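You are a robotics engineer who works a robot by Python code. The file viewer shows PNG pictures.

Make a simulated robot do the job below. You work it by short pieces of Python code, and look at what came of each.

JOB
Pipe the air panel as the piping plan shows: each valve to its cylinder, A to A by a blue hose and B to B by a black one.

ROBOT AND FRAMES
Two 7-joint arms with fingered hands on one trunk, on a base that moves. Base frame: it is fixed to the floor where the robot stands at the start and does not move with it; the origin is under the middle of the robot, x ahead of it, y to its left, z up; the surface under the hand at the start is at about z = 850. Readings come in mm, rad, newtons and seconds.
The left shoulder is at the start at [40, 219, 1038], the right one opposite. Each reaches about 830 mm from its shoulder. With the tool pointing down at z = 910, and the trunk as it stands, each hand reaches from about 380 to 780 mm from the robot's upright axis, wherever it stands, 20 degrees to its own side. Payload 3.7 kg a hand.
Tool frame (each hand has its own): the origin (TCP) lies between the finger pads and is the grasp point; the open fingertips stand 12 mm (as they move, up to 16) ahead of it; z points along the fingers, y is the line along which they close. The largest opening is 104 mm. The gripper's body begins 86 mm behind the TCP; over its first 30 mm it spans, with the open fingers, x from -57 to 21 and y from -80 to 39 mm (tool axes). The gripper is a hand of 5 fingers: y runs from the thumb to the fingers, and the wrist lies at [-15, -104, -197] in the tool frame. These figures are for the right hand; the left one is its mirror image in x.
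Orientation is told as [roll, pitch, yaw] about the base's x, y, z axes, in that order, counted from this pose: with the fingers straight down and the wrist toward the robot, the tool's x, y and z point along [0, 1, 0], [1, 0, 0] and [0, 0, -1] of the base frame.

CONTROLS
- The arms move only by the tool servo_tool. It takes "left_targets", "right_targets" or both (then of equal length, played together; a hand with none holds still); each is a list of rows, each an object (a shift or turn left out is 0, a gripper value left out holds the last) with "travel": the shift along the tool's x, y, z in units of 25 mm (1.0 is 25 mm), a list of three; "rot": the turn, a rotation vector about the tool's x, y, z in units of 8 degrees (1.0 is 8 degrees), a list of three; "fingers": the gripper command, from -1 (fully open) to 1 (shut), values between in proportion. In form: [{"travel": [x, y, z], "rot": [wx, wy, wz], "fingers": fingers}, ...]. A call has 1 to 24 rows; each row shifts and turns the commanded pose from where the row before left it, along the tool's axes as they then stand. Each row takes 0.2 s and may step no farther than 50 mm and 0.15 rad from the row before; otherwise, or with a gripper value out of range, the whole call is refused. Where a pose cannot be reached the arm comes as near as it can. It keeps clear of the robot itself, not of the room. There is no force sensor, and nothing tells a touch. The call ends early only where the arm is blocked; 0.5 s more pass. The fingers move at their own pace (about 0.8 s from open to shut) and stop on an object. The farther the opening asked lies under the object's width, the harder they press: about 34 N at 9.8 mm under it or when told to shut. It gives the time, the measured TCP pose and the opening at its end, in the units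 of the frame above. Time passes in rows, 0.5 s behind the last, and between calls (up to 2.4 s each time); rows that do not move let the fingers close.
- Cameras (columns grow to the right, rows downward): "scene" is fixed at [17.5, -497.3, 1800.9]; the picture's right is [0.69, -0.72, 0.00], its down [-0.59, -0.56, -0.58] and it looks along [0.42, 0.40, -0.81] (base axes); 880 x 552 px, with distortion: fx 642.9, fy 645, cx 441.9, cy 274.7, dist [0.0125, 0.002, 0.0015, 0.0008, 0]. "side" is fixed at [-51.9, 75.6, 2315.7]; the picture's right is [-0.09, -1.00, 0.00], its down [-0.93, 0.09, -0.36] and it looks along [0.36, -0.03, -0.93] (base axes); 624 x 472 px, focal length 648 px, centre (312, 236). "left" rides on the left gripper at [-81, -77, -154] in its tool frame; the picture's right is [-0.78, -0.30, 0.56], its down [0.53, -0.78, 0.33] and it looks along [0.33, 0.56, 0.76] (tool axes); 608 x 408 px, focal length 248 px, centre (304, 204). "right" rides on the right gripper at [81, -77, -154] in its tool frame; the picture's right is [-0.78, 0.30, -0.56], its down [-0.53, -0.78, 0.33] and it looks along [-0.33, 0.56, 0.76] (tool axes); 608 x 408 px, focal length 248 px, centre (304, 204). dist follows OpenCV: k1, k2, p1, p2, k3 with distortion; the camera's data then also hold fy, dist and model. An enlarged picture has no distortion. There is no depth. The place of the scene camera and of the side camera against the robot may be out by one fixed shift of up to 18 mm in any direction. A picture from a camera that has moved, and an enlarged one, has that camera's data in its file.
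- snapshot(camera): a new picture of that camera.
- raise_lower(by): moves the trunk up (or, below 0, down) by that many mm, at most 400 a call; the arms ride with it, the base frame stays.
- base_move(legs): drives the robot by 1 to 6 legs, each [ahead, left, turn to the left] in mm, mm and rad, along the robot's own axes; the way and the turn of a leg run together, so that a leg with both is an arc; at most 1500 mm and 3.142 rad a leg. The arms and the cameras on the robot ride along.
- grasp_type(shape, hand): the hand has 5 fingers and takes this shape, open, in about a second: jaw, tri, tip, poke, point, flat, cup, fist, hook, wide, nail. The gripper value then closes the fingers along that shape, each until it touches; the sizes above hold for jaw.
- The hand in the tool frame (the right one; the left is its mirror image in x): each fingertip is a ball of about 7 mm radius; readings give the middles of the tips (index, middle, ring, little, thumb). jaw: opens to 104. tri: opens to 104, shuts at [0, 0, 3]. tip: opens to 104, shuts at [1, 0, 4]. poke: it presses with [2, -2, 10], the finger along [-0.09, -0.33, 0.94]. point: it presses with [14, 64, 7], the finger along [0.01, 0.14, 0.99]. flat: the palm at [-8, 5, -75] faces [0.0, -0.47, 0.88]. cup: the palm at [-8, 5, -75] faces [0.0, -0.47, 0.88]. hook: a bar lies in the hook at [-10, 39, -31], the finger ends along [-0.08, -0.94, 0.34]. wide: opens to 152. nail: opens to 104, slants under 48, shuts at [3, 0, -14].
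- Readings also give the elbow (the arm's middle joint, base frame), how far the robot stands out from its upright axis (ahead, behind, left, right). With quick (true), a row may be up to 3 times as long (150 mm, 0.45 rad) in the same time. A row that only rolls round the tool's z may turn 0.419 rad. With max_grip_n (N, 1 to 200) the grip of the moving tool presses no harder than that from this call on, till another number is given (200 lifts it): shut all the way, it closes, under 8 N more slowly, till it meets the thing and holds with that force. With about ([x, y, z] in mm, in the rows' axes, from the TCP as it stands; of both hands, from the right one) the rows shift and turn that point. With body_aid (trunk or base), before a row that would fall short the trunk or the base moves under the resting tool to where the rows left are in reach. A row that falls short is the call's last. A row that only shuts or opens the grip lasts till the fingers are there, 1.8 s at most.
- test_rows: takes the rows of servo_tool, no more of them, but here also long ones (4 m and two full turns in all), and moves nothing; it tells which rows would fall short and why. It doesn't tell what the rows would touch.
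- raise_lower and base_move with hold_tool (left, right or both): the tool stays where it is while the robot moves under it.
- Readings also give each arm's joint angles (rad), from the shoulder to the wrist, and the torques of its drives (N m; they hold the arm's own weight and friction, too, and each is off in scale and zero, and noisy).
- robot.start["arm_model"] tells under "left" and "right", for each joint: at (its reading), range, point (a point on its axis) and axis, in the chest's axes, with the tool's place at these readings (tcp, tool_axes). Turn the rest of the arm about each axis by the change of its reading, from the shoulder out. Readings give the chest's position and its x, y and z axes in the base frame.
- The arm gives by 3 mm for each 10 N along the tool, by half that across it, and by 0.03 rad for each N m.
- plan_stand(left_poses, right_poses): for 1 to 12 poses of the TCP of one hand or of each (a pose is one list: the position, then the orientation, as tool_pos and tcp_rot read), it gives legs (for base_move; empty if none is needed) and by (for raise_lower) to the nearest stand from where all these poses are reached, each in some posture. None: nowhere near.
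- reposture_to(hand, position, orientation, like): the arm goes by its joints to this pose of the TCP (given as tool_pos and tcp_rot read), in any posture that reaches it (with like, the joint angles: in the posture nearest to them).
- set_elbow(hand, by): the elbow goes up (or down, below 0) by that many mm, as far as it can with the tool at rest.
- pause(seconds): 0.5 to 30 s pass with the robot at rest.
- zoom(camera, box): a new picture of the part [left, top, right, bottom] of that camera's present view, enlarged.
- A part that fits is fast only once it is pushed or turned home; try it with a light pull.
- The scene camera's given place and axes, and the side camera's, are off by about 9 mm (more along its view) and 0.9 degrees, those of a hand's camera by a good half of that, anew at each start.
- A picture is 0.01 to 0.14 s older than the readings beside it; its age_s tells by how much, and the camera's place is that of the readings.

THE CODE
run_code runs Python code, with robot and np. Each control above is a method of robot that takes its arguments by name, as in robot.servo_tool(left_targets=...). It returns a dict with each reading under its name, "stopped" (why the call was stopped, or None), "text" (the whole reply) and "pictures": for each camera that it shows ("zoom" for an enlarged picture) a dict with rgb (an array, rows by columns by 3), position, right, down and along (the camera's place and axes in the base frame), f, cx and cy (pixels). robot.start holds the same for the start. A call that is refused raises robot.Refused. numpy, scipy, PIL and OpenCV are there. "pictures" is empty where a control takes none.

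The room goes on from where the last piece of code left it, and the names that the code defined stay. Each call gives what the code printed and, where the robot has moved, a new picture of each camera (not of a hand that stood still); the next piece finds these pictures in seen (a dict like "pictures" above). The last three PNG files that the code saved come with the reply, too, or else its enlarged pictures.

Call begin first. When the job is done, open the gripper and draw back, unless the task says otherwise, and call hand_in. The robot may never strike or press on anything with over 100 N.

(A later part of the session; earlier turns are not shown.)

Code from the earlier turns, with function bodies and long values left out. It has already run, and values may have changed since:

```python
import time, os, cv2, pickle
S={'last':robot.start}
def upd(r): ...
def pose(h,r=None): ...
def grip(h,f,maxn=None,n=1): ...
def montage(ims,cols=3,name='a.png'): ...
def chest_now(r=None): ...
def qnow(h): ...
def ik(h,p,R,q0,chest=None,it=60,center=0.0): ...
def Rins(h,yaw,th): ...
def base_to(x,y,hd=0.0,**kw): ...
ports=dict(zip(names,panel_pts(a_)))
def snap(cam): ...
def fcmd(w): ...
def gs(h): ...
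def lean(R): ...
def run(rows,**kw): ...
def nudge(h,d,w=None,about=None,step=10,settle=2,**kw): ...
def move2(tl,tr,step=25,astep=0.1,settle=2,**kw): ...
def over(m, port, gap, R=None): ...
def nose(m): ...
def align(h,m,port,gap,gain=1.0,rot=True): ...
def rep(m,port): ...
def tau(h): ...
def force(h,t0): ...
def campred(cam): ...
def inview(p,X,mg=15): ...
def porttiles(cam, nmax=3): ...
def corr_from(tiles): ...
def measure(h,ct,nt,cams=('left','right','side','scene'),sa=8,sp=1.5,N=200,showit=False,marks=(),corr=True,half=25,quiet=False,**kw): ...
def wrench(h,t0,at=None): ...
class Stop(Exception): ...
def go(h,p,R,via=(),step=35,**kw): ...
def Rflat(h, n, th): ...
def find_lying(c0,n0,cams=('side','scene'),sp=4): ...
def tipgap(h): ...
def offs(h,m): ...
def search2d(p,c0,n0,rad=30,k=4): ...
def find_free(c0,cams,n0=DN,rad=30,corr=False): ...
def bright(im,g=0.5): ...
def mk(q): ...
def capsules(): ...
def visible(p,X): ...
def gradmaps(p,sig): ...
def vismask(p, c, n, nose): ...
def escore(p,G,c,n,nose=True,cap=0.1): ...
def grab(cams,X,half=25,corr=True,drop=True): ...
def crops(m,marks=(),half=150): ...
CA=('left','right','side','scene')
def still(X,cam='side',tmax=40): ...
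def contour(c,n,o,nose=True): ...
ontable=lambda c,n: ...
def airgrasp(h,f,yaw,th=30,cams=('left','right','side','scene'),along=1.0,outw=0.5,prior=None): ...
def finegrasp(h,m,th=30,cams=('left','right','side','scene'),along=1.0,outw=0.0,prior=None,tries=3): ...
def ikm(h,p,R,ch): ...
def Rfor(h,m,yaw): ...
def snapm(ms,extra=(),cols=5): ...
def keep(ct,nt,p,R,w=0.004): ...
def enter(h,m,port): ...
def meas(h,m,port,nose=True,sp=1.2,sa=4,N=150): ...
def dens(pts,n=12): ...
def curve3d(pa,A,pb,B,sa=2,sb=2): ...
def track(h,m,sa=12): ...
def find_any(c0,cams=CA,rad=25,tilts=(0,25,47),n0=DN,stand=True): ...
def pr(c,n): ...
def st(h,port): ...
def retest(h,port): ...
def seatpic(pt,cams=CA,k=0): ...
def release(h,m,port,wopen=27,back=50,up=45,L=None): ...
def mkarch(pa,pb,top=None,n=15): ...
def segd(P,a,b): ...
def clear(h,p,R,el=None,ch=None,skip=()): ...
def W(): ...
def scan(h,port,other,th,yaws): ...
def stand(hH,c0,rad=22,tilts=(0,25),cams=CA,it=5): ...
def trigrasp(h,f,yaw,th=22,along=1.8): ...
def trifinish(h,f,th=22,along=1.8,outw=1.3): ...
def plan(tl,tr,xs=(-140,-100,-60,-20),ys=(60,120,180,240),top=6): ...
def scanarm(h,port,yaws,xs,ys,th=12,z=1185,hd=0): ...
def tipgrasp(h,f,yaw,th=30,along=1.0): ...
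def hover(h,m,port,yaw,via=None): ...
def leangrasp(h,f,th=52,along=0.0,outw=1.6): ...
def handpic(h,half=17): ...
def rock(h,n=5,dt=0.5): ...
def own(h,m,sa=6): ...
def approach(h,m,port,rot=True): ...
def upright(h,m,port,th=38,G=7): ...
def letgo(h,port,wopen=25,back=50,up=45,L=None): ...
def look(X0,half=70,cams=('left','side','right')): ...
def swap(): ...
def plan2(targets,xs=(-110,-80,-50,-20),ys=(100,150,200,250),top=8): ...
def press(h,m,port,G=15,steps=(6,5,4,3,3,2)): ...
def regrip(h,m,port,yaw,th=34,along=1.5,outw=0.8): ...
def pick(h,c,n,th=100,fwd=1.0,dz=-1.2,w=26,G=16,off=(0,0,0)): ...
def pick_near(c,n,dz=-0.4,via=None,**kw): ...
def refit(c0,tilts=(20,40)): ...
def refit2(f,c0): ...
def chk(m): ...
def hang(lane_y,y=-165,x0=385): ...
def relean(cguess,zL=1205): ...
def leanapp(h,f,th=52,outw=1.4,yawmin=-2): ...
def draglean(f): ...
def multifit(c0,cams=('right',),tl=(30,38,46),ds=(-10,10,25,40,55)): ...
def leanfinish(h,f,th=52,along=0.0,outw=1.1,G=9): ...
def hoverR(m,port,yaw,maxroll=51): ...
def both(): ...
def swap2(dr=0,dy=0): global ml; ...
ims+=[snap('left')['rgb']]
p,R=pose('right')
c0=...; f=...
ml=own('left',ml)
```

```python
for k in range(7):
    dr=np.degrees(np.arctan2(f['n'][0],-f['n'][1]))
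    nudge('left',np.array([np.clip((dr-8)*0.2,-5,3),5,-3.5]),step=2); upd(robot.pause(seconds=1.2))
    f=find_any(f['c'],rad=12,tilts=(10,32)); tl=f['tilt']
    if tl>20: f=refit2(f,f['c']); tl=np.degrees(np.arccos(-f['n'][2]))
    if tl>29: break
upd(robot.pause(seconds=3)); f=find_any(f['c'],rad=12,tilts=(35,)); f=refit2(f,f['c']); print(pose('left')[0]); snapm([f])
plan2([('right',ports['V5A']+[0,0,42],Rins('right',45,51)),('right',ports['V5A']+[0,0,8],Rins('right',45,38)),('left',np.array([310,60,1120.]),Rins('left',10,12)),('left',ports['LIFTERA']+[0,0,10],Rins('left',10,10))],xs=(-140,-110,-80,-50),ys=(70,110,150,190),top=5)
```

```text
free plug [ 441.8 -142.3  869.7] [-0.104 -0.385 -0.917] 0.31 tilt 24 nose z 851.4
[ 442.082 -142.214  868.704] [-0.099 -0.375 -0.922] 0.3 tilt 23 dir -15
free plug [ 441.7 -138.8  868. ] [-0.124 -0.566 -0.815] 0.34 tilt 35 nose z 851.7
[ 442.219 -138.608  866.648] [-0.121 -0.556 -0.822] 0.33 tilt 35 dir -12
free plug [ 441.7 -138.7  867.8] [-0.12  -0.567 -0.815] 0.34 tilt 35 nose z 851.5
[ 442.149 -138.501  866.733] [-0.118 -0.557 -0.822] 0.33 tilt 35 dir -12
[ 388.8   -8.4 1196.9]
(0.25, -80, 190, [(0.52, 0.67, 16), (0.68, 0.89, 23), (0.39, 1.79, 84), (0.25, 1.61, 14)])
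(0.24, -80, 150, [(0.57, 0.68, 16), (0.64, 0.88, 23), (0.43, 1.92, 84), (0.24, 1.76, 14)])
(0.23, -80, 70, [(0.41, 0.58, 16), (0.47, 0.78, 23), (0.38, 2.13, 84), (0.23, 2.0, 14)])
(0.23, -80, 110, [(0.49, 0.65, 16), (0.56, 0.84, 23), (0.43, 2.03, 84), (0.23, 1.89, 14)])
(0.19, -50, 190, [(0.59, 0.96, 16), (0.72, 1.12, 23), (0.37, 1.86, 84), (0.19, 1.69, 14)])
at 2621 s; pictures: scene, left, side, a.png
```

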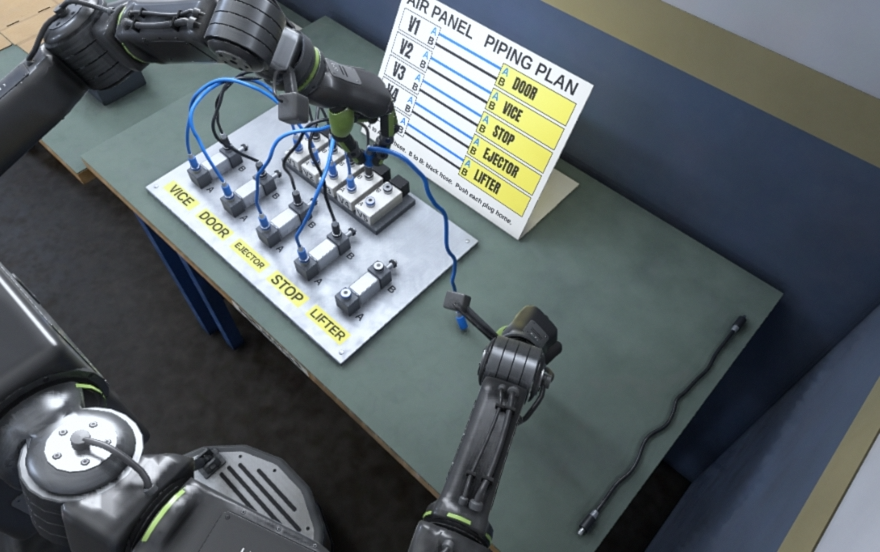

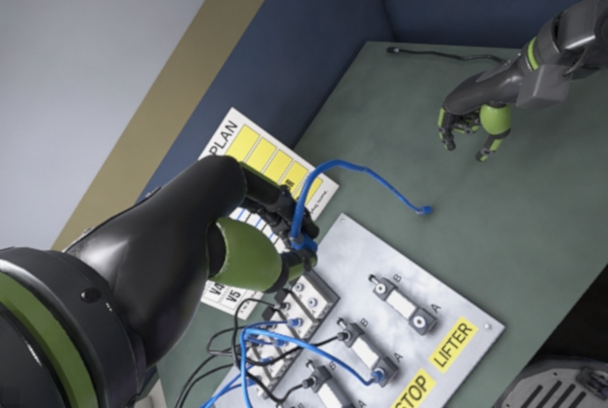

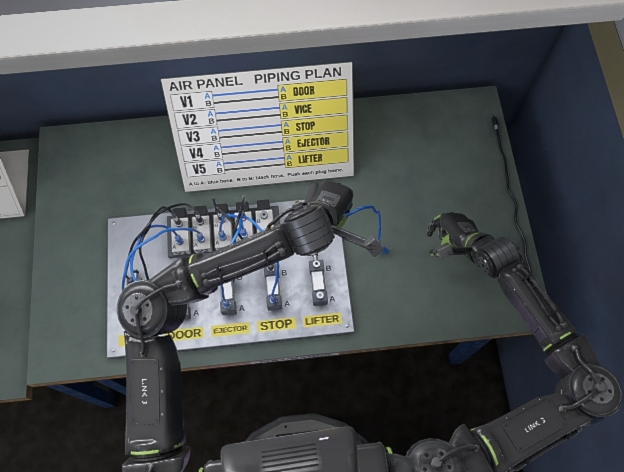

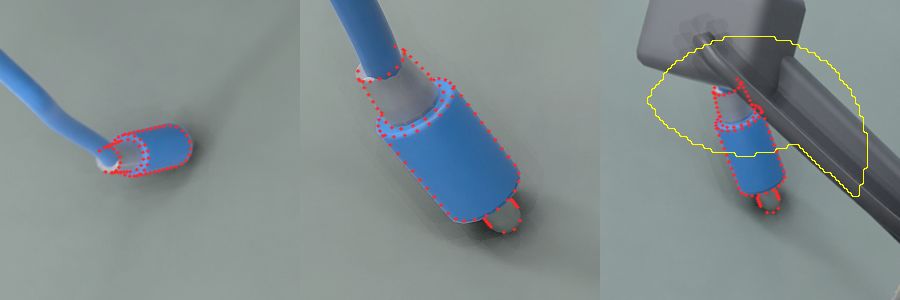

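```python
for k in range(3):
    nudge('left',np.array([-9,1,-0.3]),step=3); upd(robot.pause(seconds=1.5))
    f=find_any(f['c'],rad=12,tilts=(35,)); f=refit2(f,f['c'])
    if np.degrees(np.arctan2(f['n'][0],-f['n'][1]))>0: break
upd(robot.pause(seconds=2)); f=find_any(f['c'],rad=12,tilts=(35,)); f=refit2(f,f['c']); print(pose('left')[0]); snapm([f])
```

```text
free plug [ 438.4 -138.8  868.1] [ 0.027 -0.582 -0.813] 0.32 tilt 36 nose z 851.8
[ 438.882 -138.622  866.798] [ 0.031 -0.566 -0.824] 0.3 tilt 35 dir 3
free plug [ 438.3 -138.8  868.1] [ 0.03  -0.582 -0.812] 0.32 tilt 36 nose z 851.8
[ 438.77  -138.65   866.795] [ 0.035 -0.567 -0.823] 0.3 tilt 35 dir 4
[ 380.3   -8.1 1196.8]
at 2626 s; pictures: scene, left, side, a.png
```

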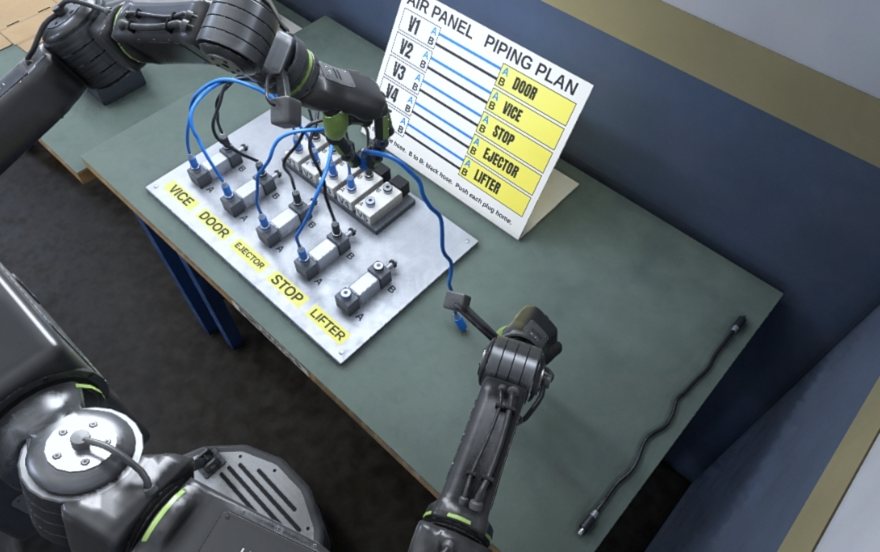

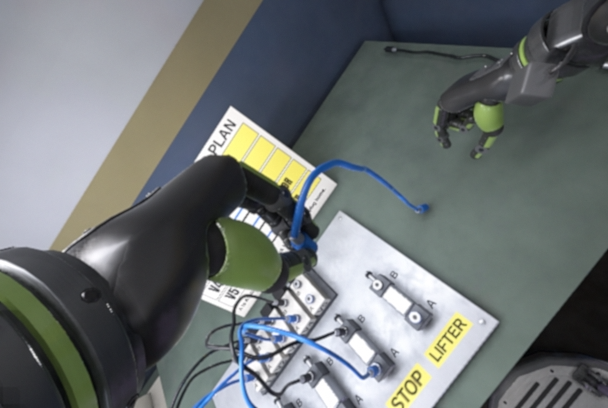

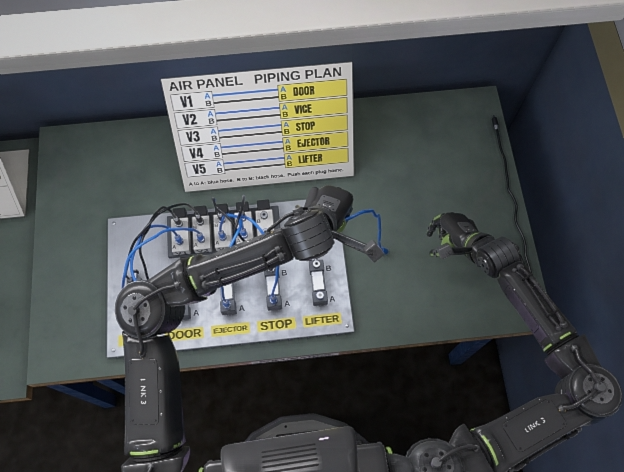

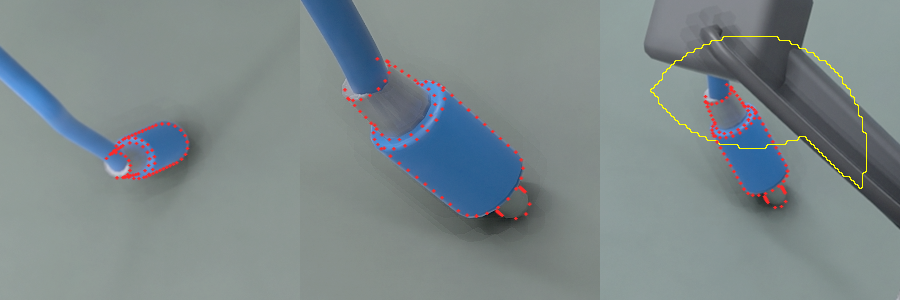

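```python
leanapp('right',f,th=52,outw=1.4)
mr=leanfinish('right',f,th=52,along=0.8,outw=1.1,G=9)
nudge('right',np.array([0,0,18.]),step=6); mr=chk(mr)
move2((np.array([350,5,1185.]),Rins('left',-15,6)),(np.array([435,-135,960.]),Rins('right',12,32)),step=15); mr=chk(mr)
move2((np.array([305,15,1150.]),Rins('left',0,12)),(np.array([445,-110,1010.]),Rins('right',22,46)),step=15); mr=chk(mr); ml=own('left',ml)
snapm([mr,ml])
```

```text
rpy [17.  0.  4.]
t 2630.4 c [ 439.3 -137.8  866.3] n [ 0.017 -0.583 -0.812] s [0.41] np [0] ct [1.2 0.  4.1] th 53.2 ny -0.01
target [ 0.  -0.5  4.8]
w 7.4 tips [2.1, 11.5, 4.2] [0.3, -12.0, 3.2] pos [438.3, -141.3, 870.7]
w 3.9 tips [1.3, 11.1, 4.5] [0.3, -12.0, 3.2] pos [438.2, -141.2, 870.8]
t 2632.2 c [ 439.5 -137.8  865.9] n [ 0.053 -0.603 -0.796] s [0.4] np [0] ct [1.2 0.3 4.5] th 54.8 ny 0.02
   plug vs pinch: along 0.1 outward 0.8 gap 23.2 w 3.9
right t 2633.3 ct [ 1.3 -0.1  4.2] th 55 ny -0.00 [0.36] w 4.7 thumb [0.3, -12.0, 3.2]
   plug vs pinch: along -0.2 outward 0.5 gap 23.2 w 4.7
move2 err [-1.2 -2.2 -1.7] [-2.  -1.4 -0.5]
right t 2634.8 ct [ 1.4 -0.4  3.9] th 55 ny -0.02 [0.41] w 4.7 thumb [0.3, -12.0, 3.2]
   plug vs pinch: along -0.4 outward 0.4 gap 23.2 w 4.7
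move2 err [ 1.6 -1.8  1.8] [0.7 1.5 1.3]
right t 2638.8 ct [ 1.4 -0.4  3.8] th 55 ny -0.01 [0.44] w 4.7 thumb [0.3, -12.0, 3.2]
   plug vs pinch: along -0.6 outward 0.3 gap 23.2 w 4.7
left t 2638.8 ct [-1.2  1.9  3.7] th 11 ny -0.11 [0.39] w 3.0 thumb [-0.2, -9.2, 2.4]
at 2641 s; pictures: scene, right, left, side, a.png
```

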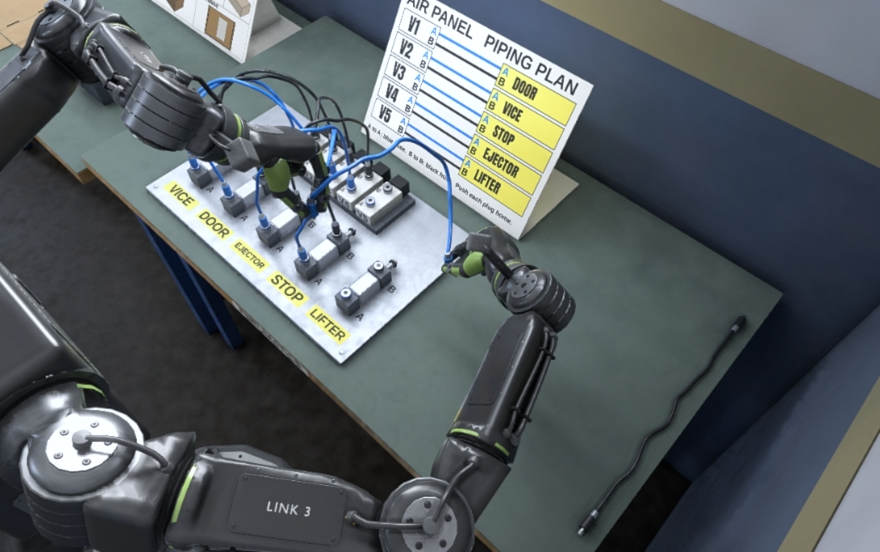

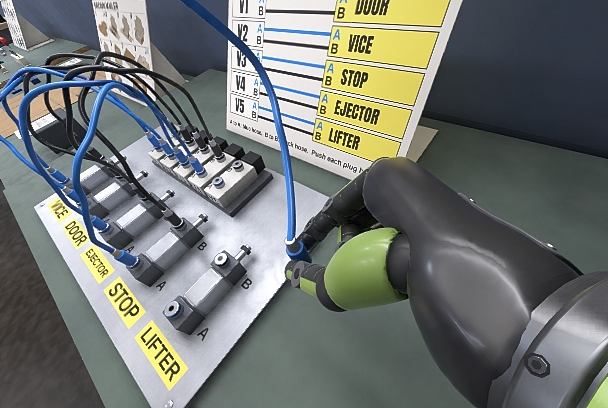

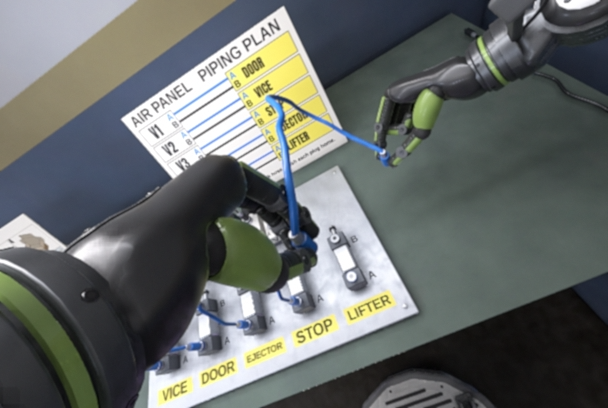

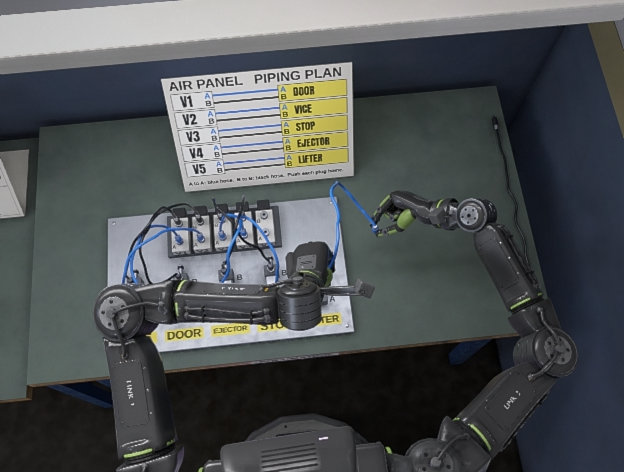

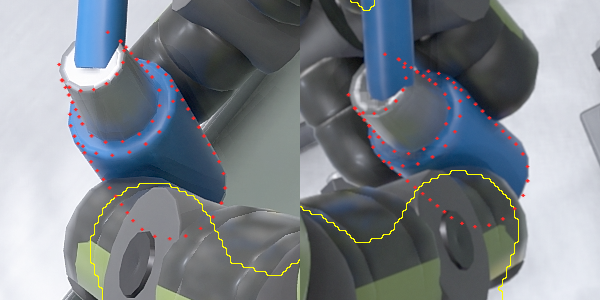

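```python
base_to(-82,165); mr=chk(mr); print(pose('left')[0],pose('right')[0])
move2((np.array([305,140,1150.]),Rins('left',10,12)),(np.array([498,70,980.]),Rins('right',47,50)),step=15); mr=chk(mr)
mr=measure('right',mr['ct'],mr['nt'],cams=CA,sp=1.5,sa=6,N=300)
mr=hoverR(mr,'V5A',47); snapm([mr])
```

```text
base [-79.5, 163.1, -0.001]
right t 2645.7 ct [ 1.9 -0.9  3. ] th 55 ny -0.01 [0.44] w 4.7 thumb [0.3, -12.0, 3.2]
   plug vs pinch: along -1.5 outward -0.1 gap 22.0 w 4.7
[ 334.    73.1 1149.8] [ 470.8  -55.5 1009.3]
move2 err [-0.3  0.6 -0.7] [-1.2 -0.3 -1.5]
right t 2649.5 ct [ 2.7 -1.6  2.8] th 55 ny -0.05 [0.4] w 6.0 thumb [1.0, -13.2, 3.3]
   plug vs pinch: along -1.3 outward -0.1 gap 23.8 w 6.0
t 2649.5 c [496.2  72.6 980.2] n [ 0.046 -0.024 -0.999] s [0.42, 0.43, 0.44, 0.39] np [0, 4] ct [ 2.5 -0.8  3.8] th 52.8 ny 0.01
[51.   0.7 47. ] [(19, 'index', 'V4A'), (35, 'middle', 'V4A')]
t 2654.7 c [493.2 134.7 954.1] n [ 0.003 -0.028 -1.   ] s [0.25, 0.36, 0.37, 0.35] np [0, 3] ct [ 3.4 -0.2  3.9] th 51.9 ny -0.01
   plug vs pinch: along -1.2 outward 1.3 gap 23.8 w 6.0
at 2657 s; pictures: scene, right, left, side, a.png
```

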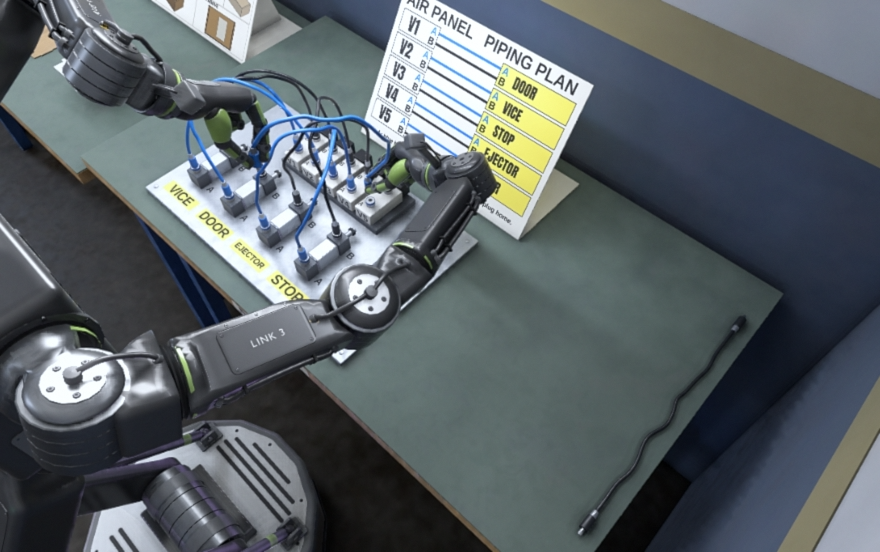

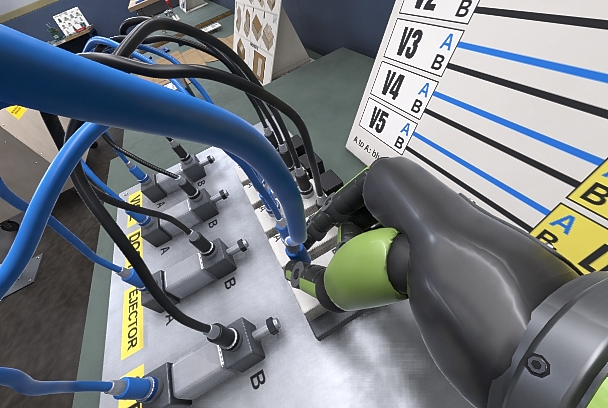

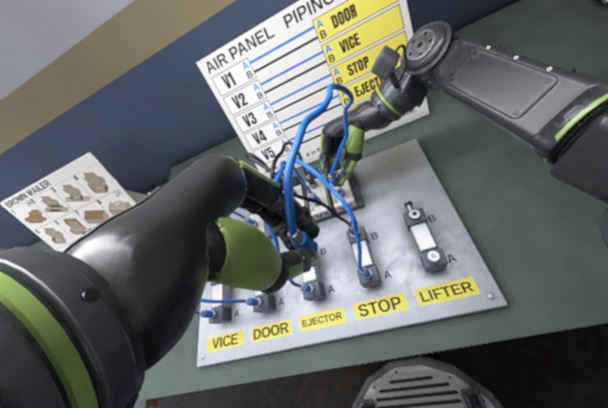

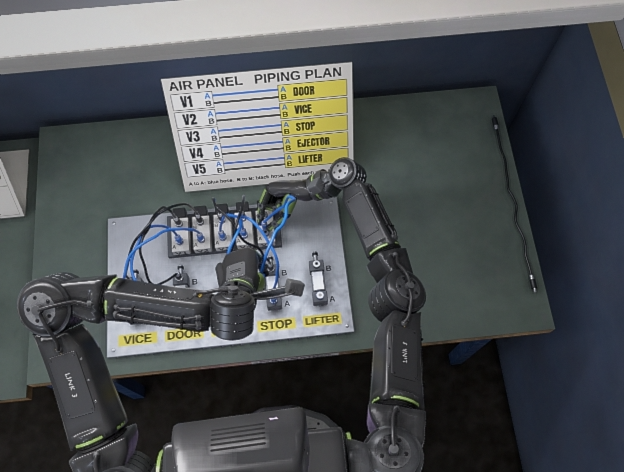

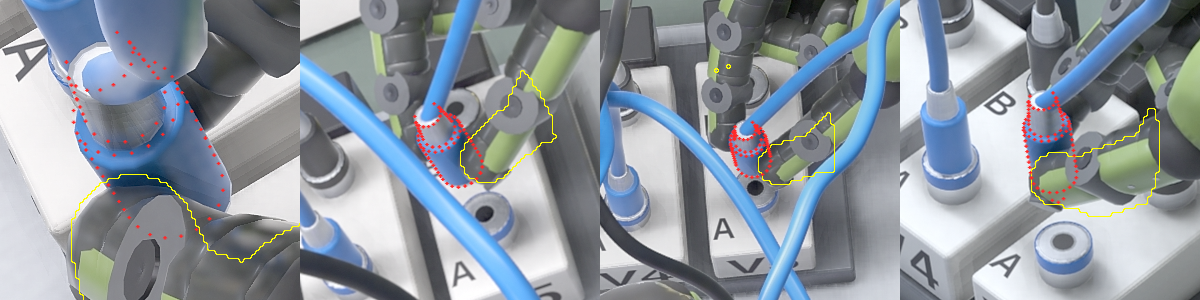

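```python
go('left',np.array([315,195,1215.]),Rins('left',10,12),step=12); ml=own('left',ml)
mr=meas('right',mr,'V5A'); c0_=crops(mr); offs('right',mr)
mr=approach('right',mr,'V5A',rot=False); c1=crops(mr); offs('right',mr)
try:
    mr=enter('right',mr,'V5A'); offs('right',mr)
finally:
    montage(c0_+c1+crops(mr),4); W()
```

```text
left t 2661.9 ct [-1.4  2.5  3.5] th 10 ny -0.12 [0.44] w 2.7 thumb [1.1, -9.0, 2.6]
 nose [ 0.2 -1.2 21.2] tilt 3.5 th 54 ct [ 1.8 -1.3  3.6] s [0.36, 0.27, 0.41, 0.39] hz 42.0
   plug vs pinch: along -0.8 outward 0.7 gap 22.6 w 4.3
 nose [ 0.2  0.  10.8] tilt 3.7 th 54 ct [ 2.3 -1.1  2.5] s [0.39, 0.27, 0.38, 0.24] hz 30.6
 nose [ 0.4 -1.8  0.4] tilt 3.9 th 54 ct [ 1.8 -0.4  4. ] s [0.37, 0.24, 0.36, 0.35] hz 21.5
 nose [0.9 0.1 1.3] tilt 3.3 th 54 ct [ 1.6 -1.   3.1] s [0.39, 0.26, 0.37, 0.39] hz 22.0
 nose [-0.3 -0.6  0.3] tilt 5.3 th 56 ct [ 1.5 -0.5  3.7] s [0.41, 0.27, 0.34, 0.39] hz 21.5
   plug vs pinch: along -0.4 outward 1.0 gap 22.2 w 5.5
 nose [-1.4 -0.3  0. ] tilt 7.0 th 57 ct [ 2.6 -0.1  3. ] s [0.28, 0.35, 0.27, 0.38] hz 19.8
  F [-0.2  0.4 -1.8]
 nose [-0.4 -0.2 -1.1] tilt 8.3 th 59 ct [ 2.7 -1.   2.6] s [0.45, 0.34, 0.31, 0.33] hz 18.3
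  F [-0.3  0.  -4.6]
w 2.7 5.6
Traceback (most recent call last):
  File "code305", line 5, in <module>
    mr=enter('right',mr,'V5A'); offs('right',mr)
  File "code90", line 21, in enter
    if m['e'][2]>-1.7: S['m']=m; snapm([m]); raise Stop('did not enter')
                                             ^^^^^^^^^^^^^^^^^^^^^^^^^^^
Stop: did not enter
at 2687 s; pictures: scene, right, left, side, a.png
```

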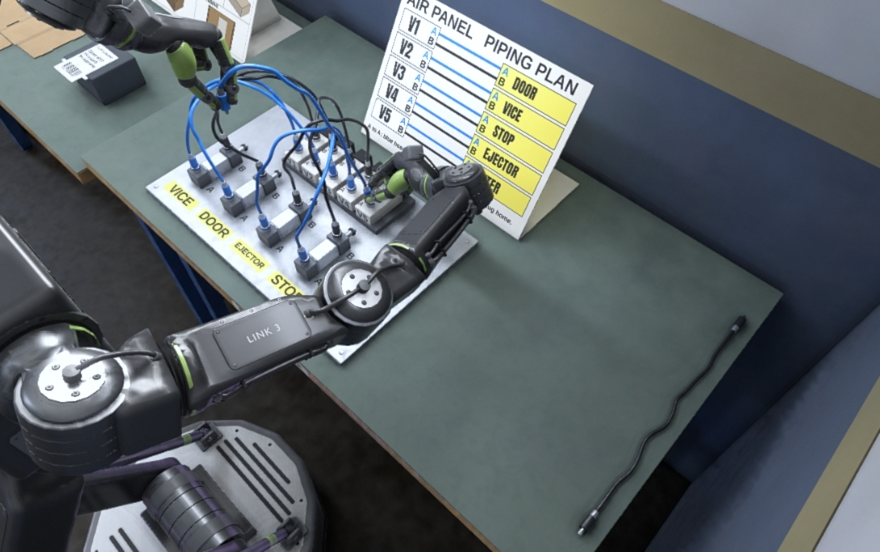

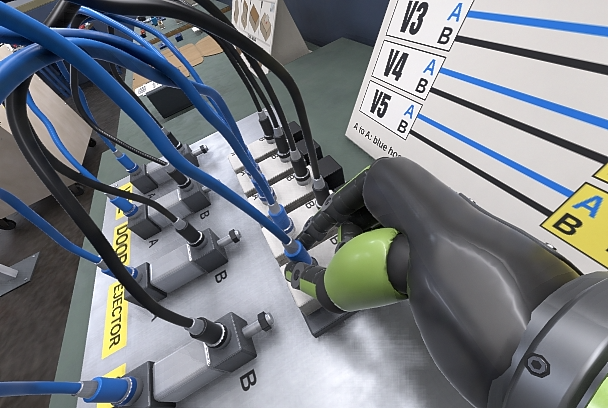

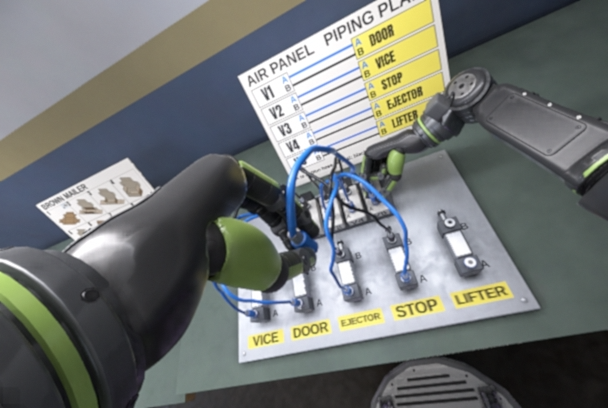

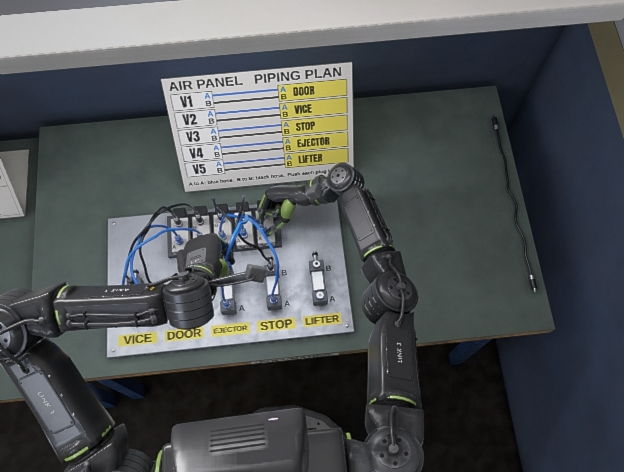

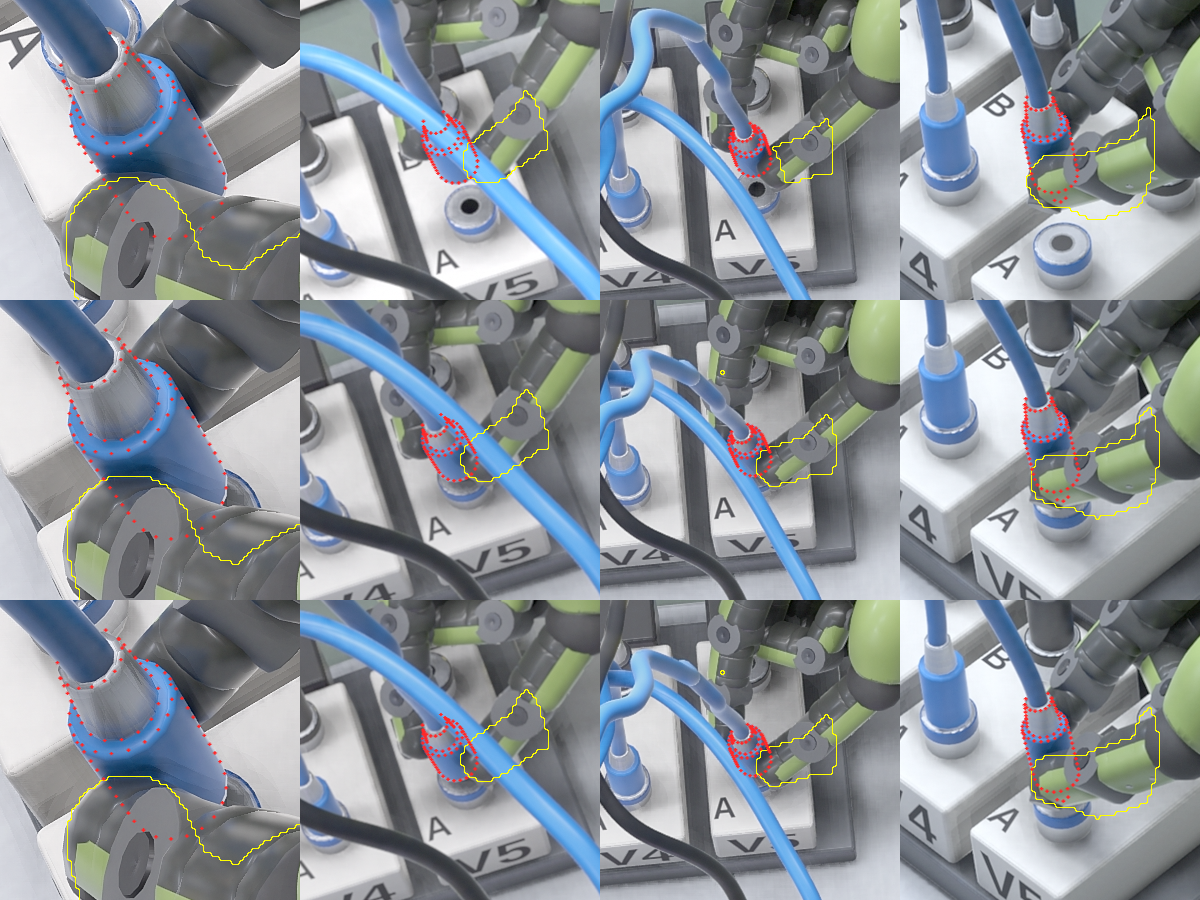

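```python
go('left',np.array([322,170,1190.]),Rins('left',10,12),step=12)
mr=S['m']; print(mr['n'])
for k in range(3):
    lat=np.clip(mr['n'][:2]*20,-2.2,2.2); nudge('right',np.array([lat[0],lat[1],-0.8]),step=2,settle=3)
    mr=meas('right',mr,'V5A',nose=False); print(mr['n'],force('right',S['t0right']).round(1))
    if mr['e'][2]<-2.5 or mr['tilt']<2.5: break
offs('right',mr); snapm([mr])
```

```text
[ 0.066 -0.128 -0.99 ]
 nose [-0.5 -0.3 -1.6] tilt 3.7 th 54 ct [ 3.6 -1.6  1.9] s [0.4, 0.23, 0.36, 0.37] hz 16.8
[ 0.03  -0.058 -0.998] [-0.4 -0.5 -3.1]
 nose [ 0.3 -0.1 -2.6] tilt 1.2 th 52 ct [ 3.7 -0.9  2.8] s [0.41, 0.24, 0.37, 0.4] hz 16.3
[ 0.009 -0.019 -1.   ] [-0.4 -0.4 -4.6]
   plug vs pinch: along -1.5 outward 0.6 gap 21.8 w 6.6
at 2693 s; pictures: scene, left, side, a.png
```

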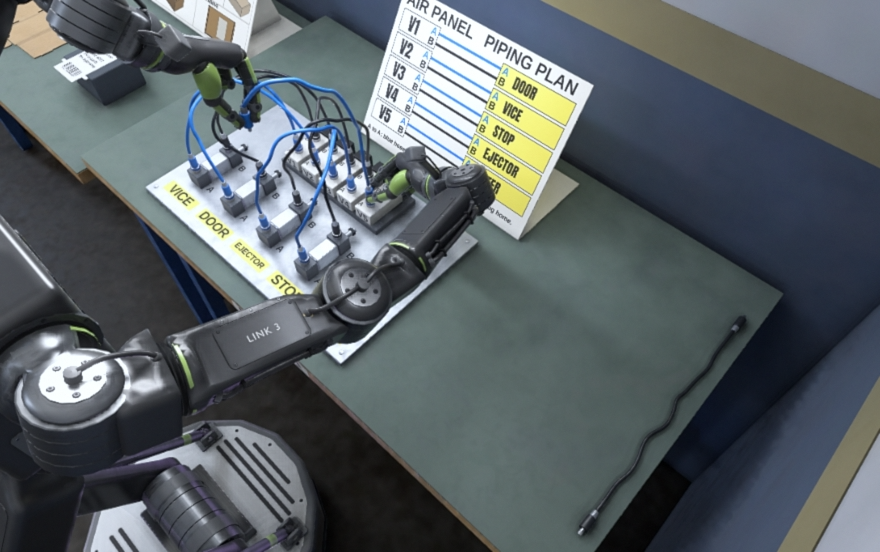

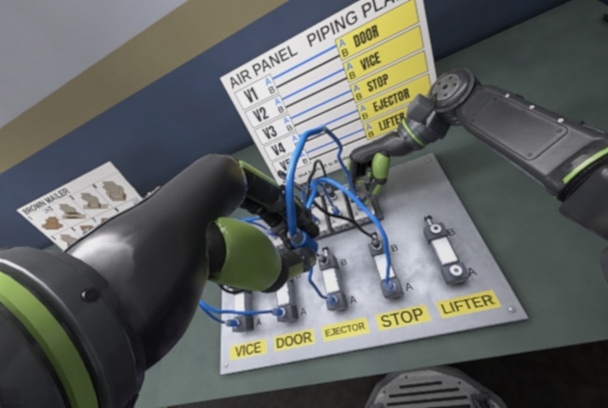

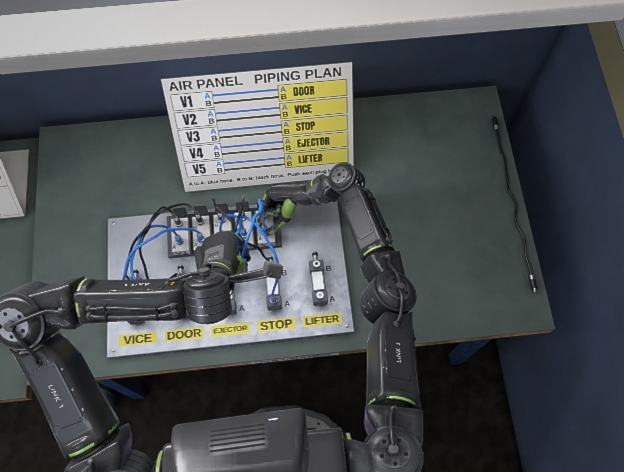

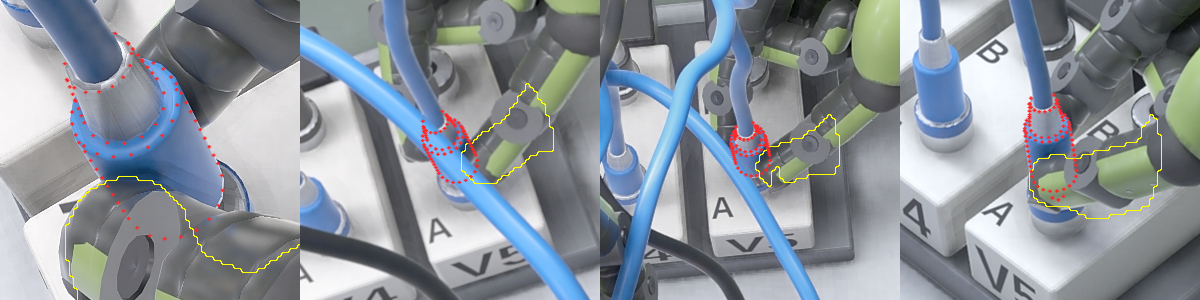

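```python
nudge('right',np.array([0,0,-2.]),step=2); mr=meas('right',mr,'V5A',nose=False)
mr=upright('right',mr,'V5A'); mr=meas('right',mr,'V5A',nose=False); offs('right',mr); c1=crops(mr)
try:
    mr=press('right',mr,'V5A',G=17,steps=(5,5,4,3,3))
finally:
    gs('right'); montage(c1+crops(S['m']),4)
```

```text
nose [-0.2 -0.2 -2.6] tilt 3.0 th 51 ct [ 4.4 -1.1  1.8] s [0.39, 0.24, 0.35, 0.39] hz 15.0
 nose [-0.4  0.3 -2.2] tilt 2.7 th 38 ct [ 3.3 -1.1  0.9] s [0.38, 0.21, 0.36, 0.33] hz 16.4
[ 0.03   0.036 -0.999] 6.0
 nose [ 0.3 -0.  -3.7] tilt 0.8 th 38 ct [ 2.7 -0.5  3.3] s [0.36, 0.21, 0.31, 0.33] hz 17.2
   plug vs pinch: along -1.7 outward 1.1 gap 22.0 w 5.1
 nose [ 0.8  0.3 -4.6] tilt 3.0 th 37 ct [ 3.5 -0.2  2.2] s [0.4, 0.23, 0.37, 0.38] hz 14.9
  F [ 0.2  1.  -6.9] w 4.7
   plug vs pinch: along -2.3 outward 1.2 gap 22.2 w 4.7
 nose [ 0.  -0.2 -4.6] tilt 4.3 th 38 ct [ 4.2 -1.   1.3] s [0.36, 0.23, 0.36, 0.37] hz 13.8
  F [ -1.    0.4 -11.9] w 4.7
   plug vs pinch: along -2.8 outward 0.7 gap 22.8 w 4.7
 nose [-0.6 -0.3 -8. ] tilt 3.0 th 38 ct [ 4.2 -1.   0.7] s [0.36, 0.24, 0.32, 0.34] hz 9.8
  F [ -0.4  -0.2 -12. ] w 4.7
   plug vs pinch: along -3.3 outward 0.3 gap 22.8 w 4.7
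 nose [ 0.1 -0.5 -9.2] tilt 1.4 th 39 ct [4.4 0.  1.3] s [0.37, 0.22, 0.33, 0.39] hz 9.0
  F [ -0.9  -0.8 -15.3] w 6.4
   plug vs pinch: along -3.0 outward 0.8 gap 22.8 w 6.4
 nose [-0.4 -0.5 -8.3] tilt 1.0 th 39 ct [ 6.2 -1.3 -0. ] s [0.35, 0.22, 0.32, 0.35] hz 7.9
  F [ -3.9   1.  -18.2] w 6.5
   plug vs pinch: along -4.9 outward 0.2 gap 21.8 w 6.5
w 6.5 tips [3.0, 9.7, 3.9] [2.8, -12.1, 3.4] pos [497.2, 131.4, 920.1]
at 2705 s; pictures: scene, right, side, a.png
```

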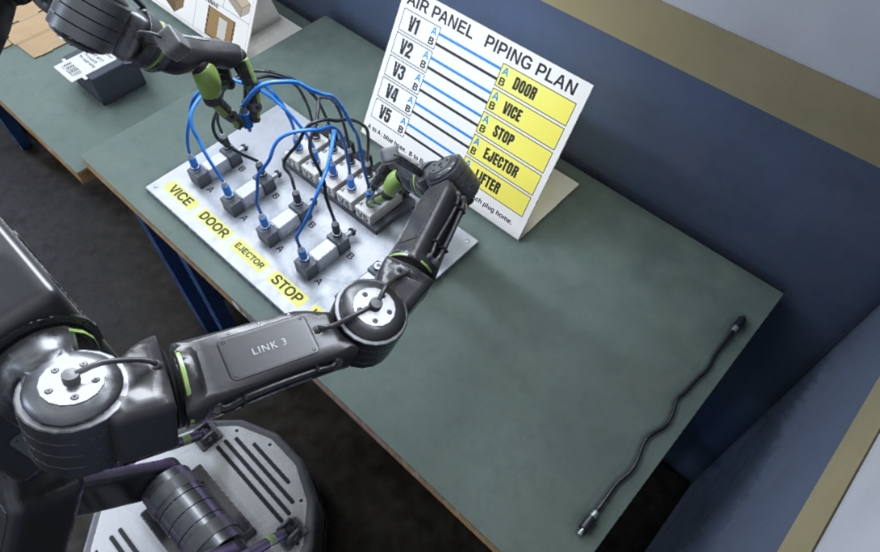

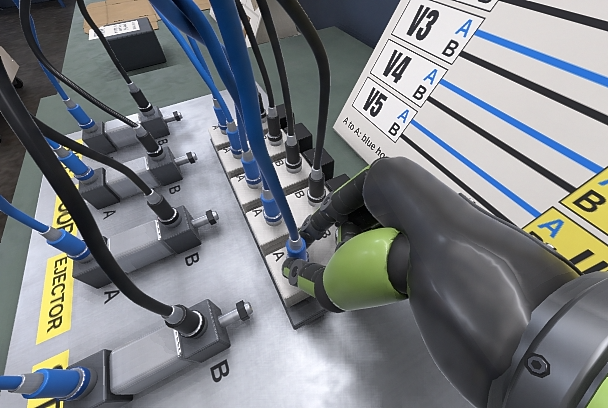

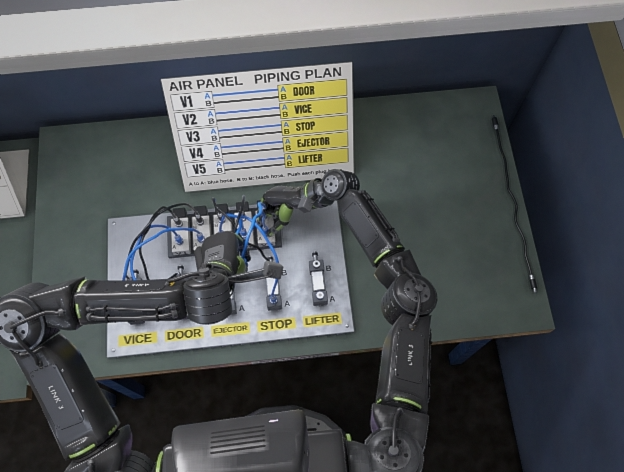

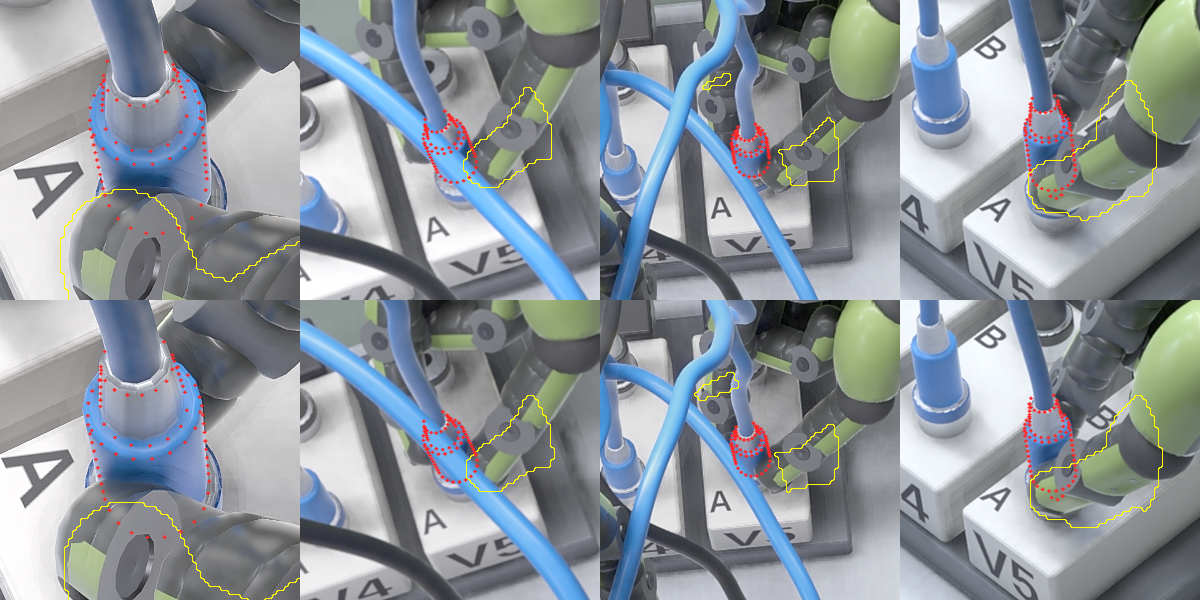

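```python
letgo('right','V5A',back=35,up=40)
go('right',np.array([515,20,990.]),Rins('right',50,38),step=20)
ims=seatpic('V5A')
go('right',np.array([445,-150,990.]),Rins('right',55,35),step=25)
ims+=seatpic('V5A'); montage([cv2.resize(i,(400,400)) for i in ims],4)
ml=measure('left',ml['ct'],ml['nt'],cams=CA,sp=1.5,sa=6,N=300)
for yaw in (0,10,20,30):
    R=Rfor('left',ml,yaw)
    for dz in (42,10):
        p=ports['LIFTERA']+[0,0,dz]-R@ml['ct']; q,e,m,el=ik('left',p,R,qnow('left'),chest_now(),it=40,center=0.05); print(yaw,dz,round(m,2),round(e,1),clear('left',p,R))
```

```text
rest [-3.6 -1.7 -3.5]
V5A seat [-0.2  0.  -0.3] [-0.    -0.002 -1.   ] 0.38 [('left', 2), ('right', 1), ('side', None), ('scene', None)]
V5A seat [-0.2  0.  -0.3] [-0.004 -0.005 -1.   ] 0.39 [('left', 2), ('right', 3), ('side', None), ('scene', None)]
t 2713.1 c [ 327.8  167.2 1187.4] n [-0.063 -0.074 -0.995] s [0.4, 0.24, 0.43] np [2, 0] ct [-0.9  3.1  4.4] th 8.6 ny -0.08
0 42 0.37 0.0 ([(13, 'knuck', 'V3A'), (31, 'ring', 'V3A'), (46, 'palm', 'V3A'), (65, 'knuck', 'V3B')], array([ 278.,  352., 1175.]))
0 10 0.37 0.0 ([(16, 'knuck', 'V3A'), (37, 'palm', 'V3A'), (39, 'ring', 'V3A'), (56, 'fore', 'V1A')], array([ 274.,  353., 1144.]))
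10 42 0.29 0.0 ([(16, 'knuck', 'V3A'), (27, 'ring', 'V3A'), (55, 'palm', 'V3A'), (60, 'middle', 'V3A')], array([ 275.,  328., 1185.]))
10 10 0.29 0.0 ([(16, 'knuck', 'V3A'), (33, 'ring', 'V3A'), (46, 'palm', 'V3A'), (68, 'knuck', 'V3B')], array([ 272.,  328., 1153.]))
20 42 0.22 0.0 ([(23, 'knuck', 'V3A'), (27, 'ring', 'V3A'), (53, 'middle', 'V3A'), (64, 'palm', 'V3A')], array([ 270.,  304., 1193.]))
20 10 0.22 0.0 ([(19, 'knuck', 'V3A'), (31, 'ring', 'V3A'), (56, 'palm', 'V3A'), (62, 'middle', 'V3A')], array([ 268.,  305., 1161.]))
30 42 0.14 0.0 ([(30, 'knuck', 'V3A'), (31, 'ring', 'V3A'), (48, 'middle', 'V3A'), (63, 'index', 'V3A')], array([ 263.,  282., 1199.]))
30 10 0.14 0.0 ([(25, 'knuck', 'V3A'), (33, 'ring', 'V3A'), (57, 'middle', 'V3A'), (66, 'palm', 'V3A')], array([ 262.,  282., 1167.]))
at 2713 s; pictures: scene, right, side, a.png
```

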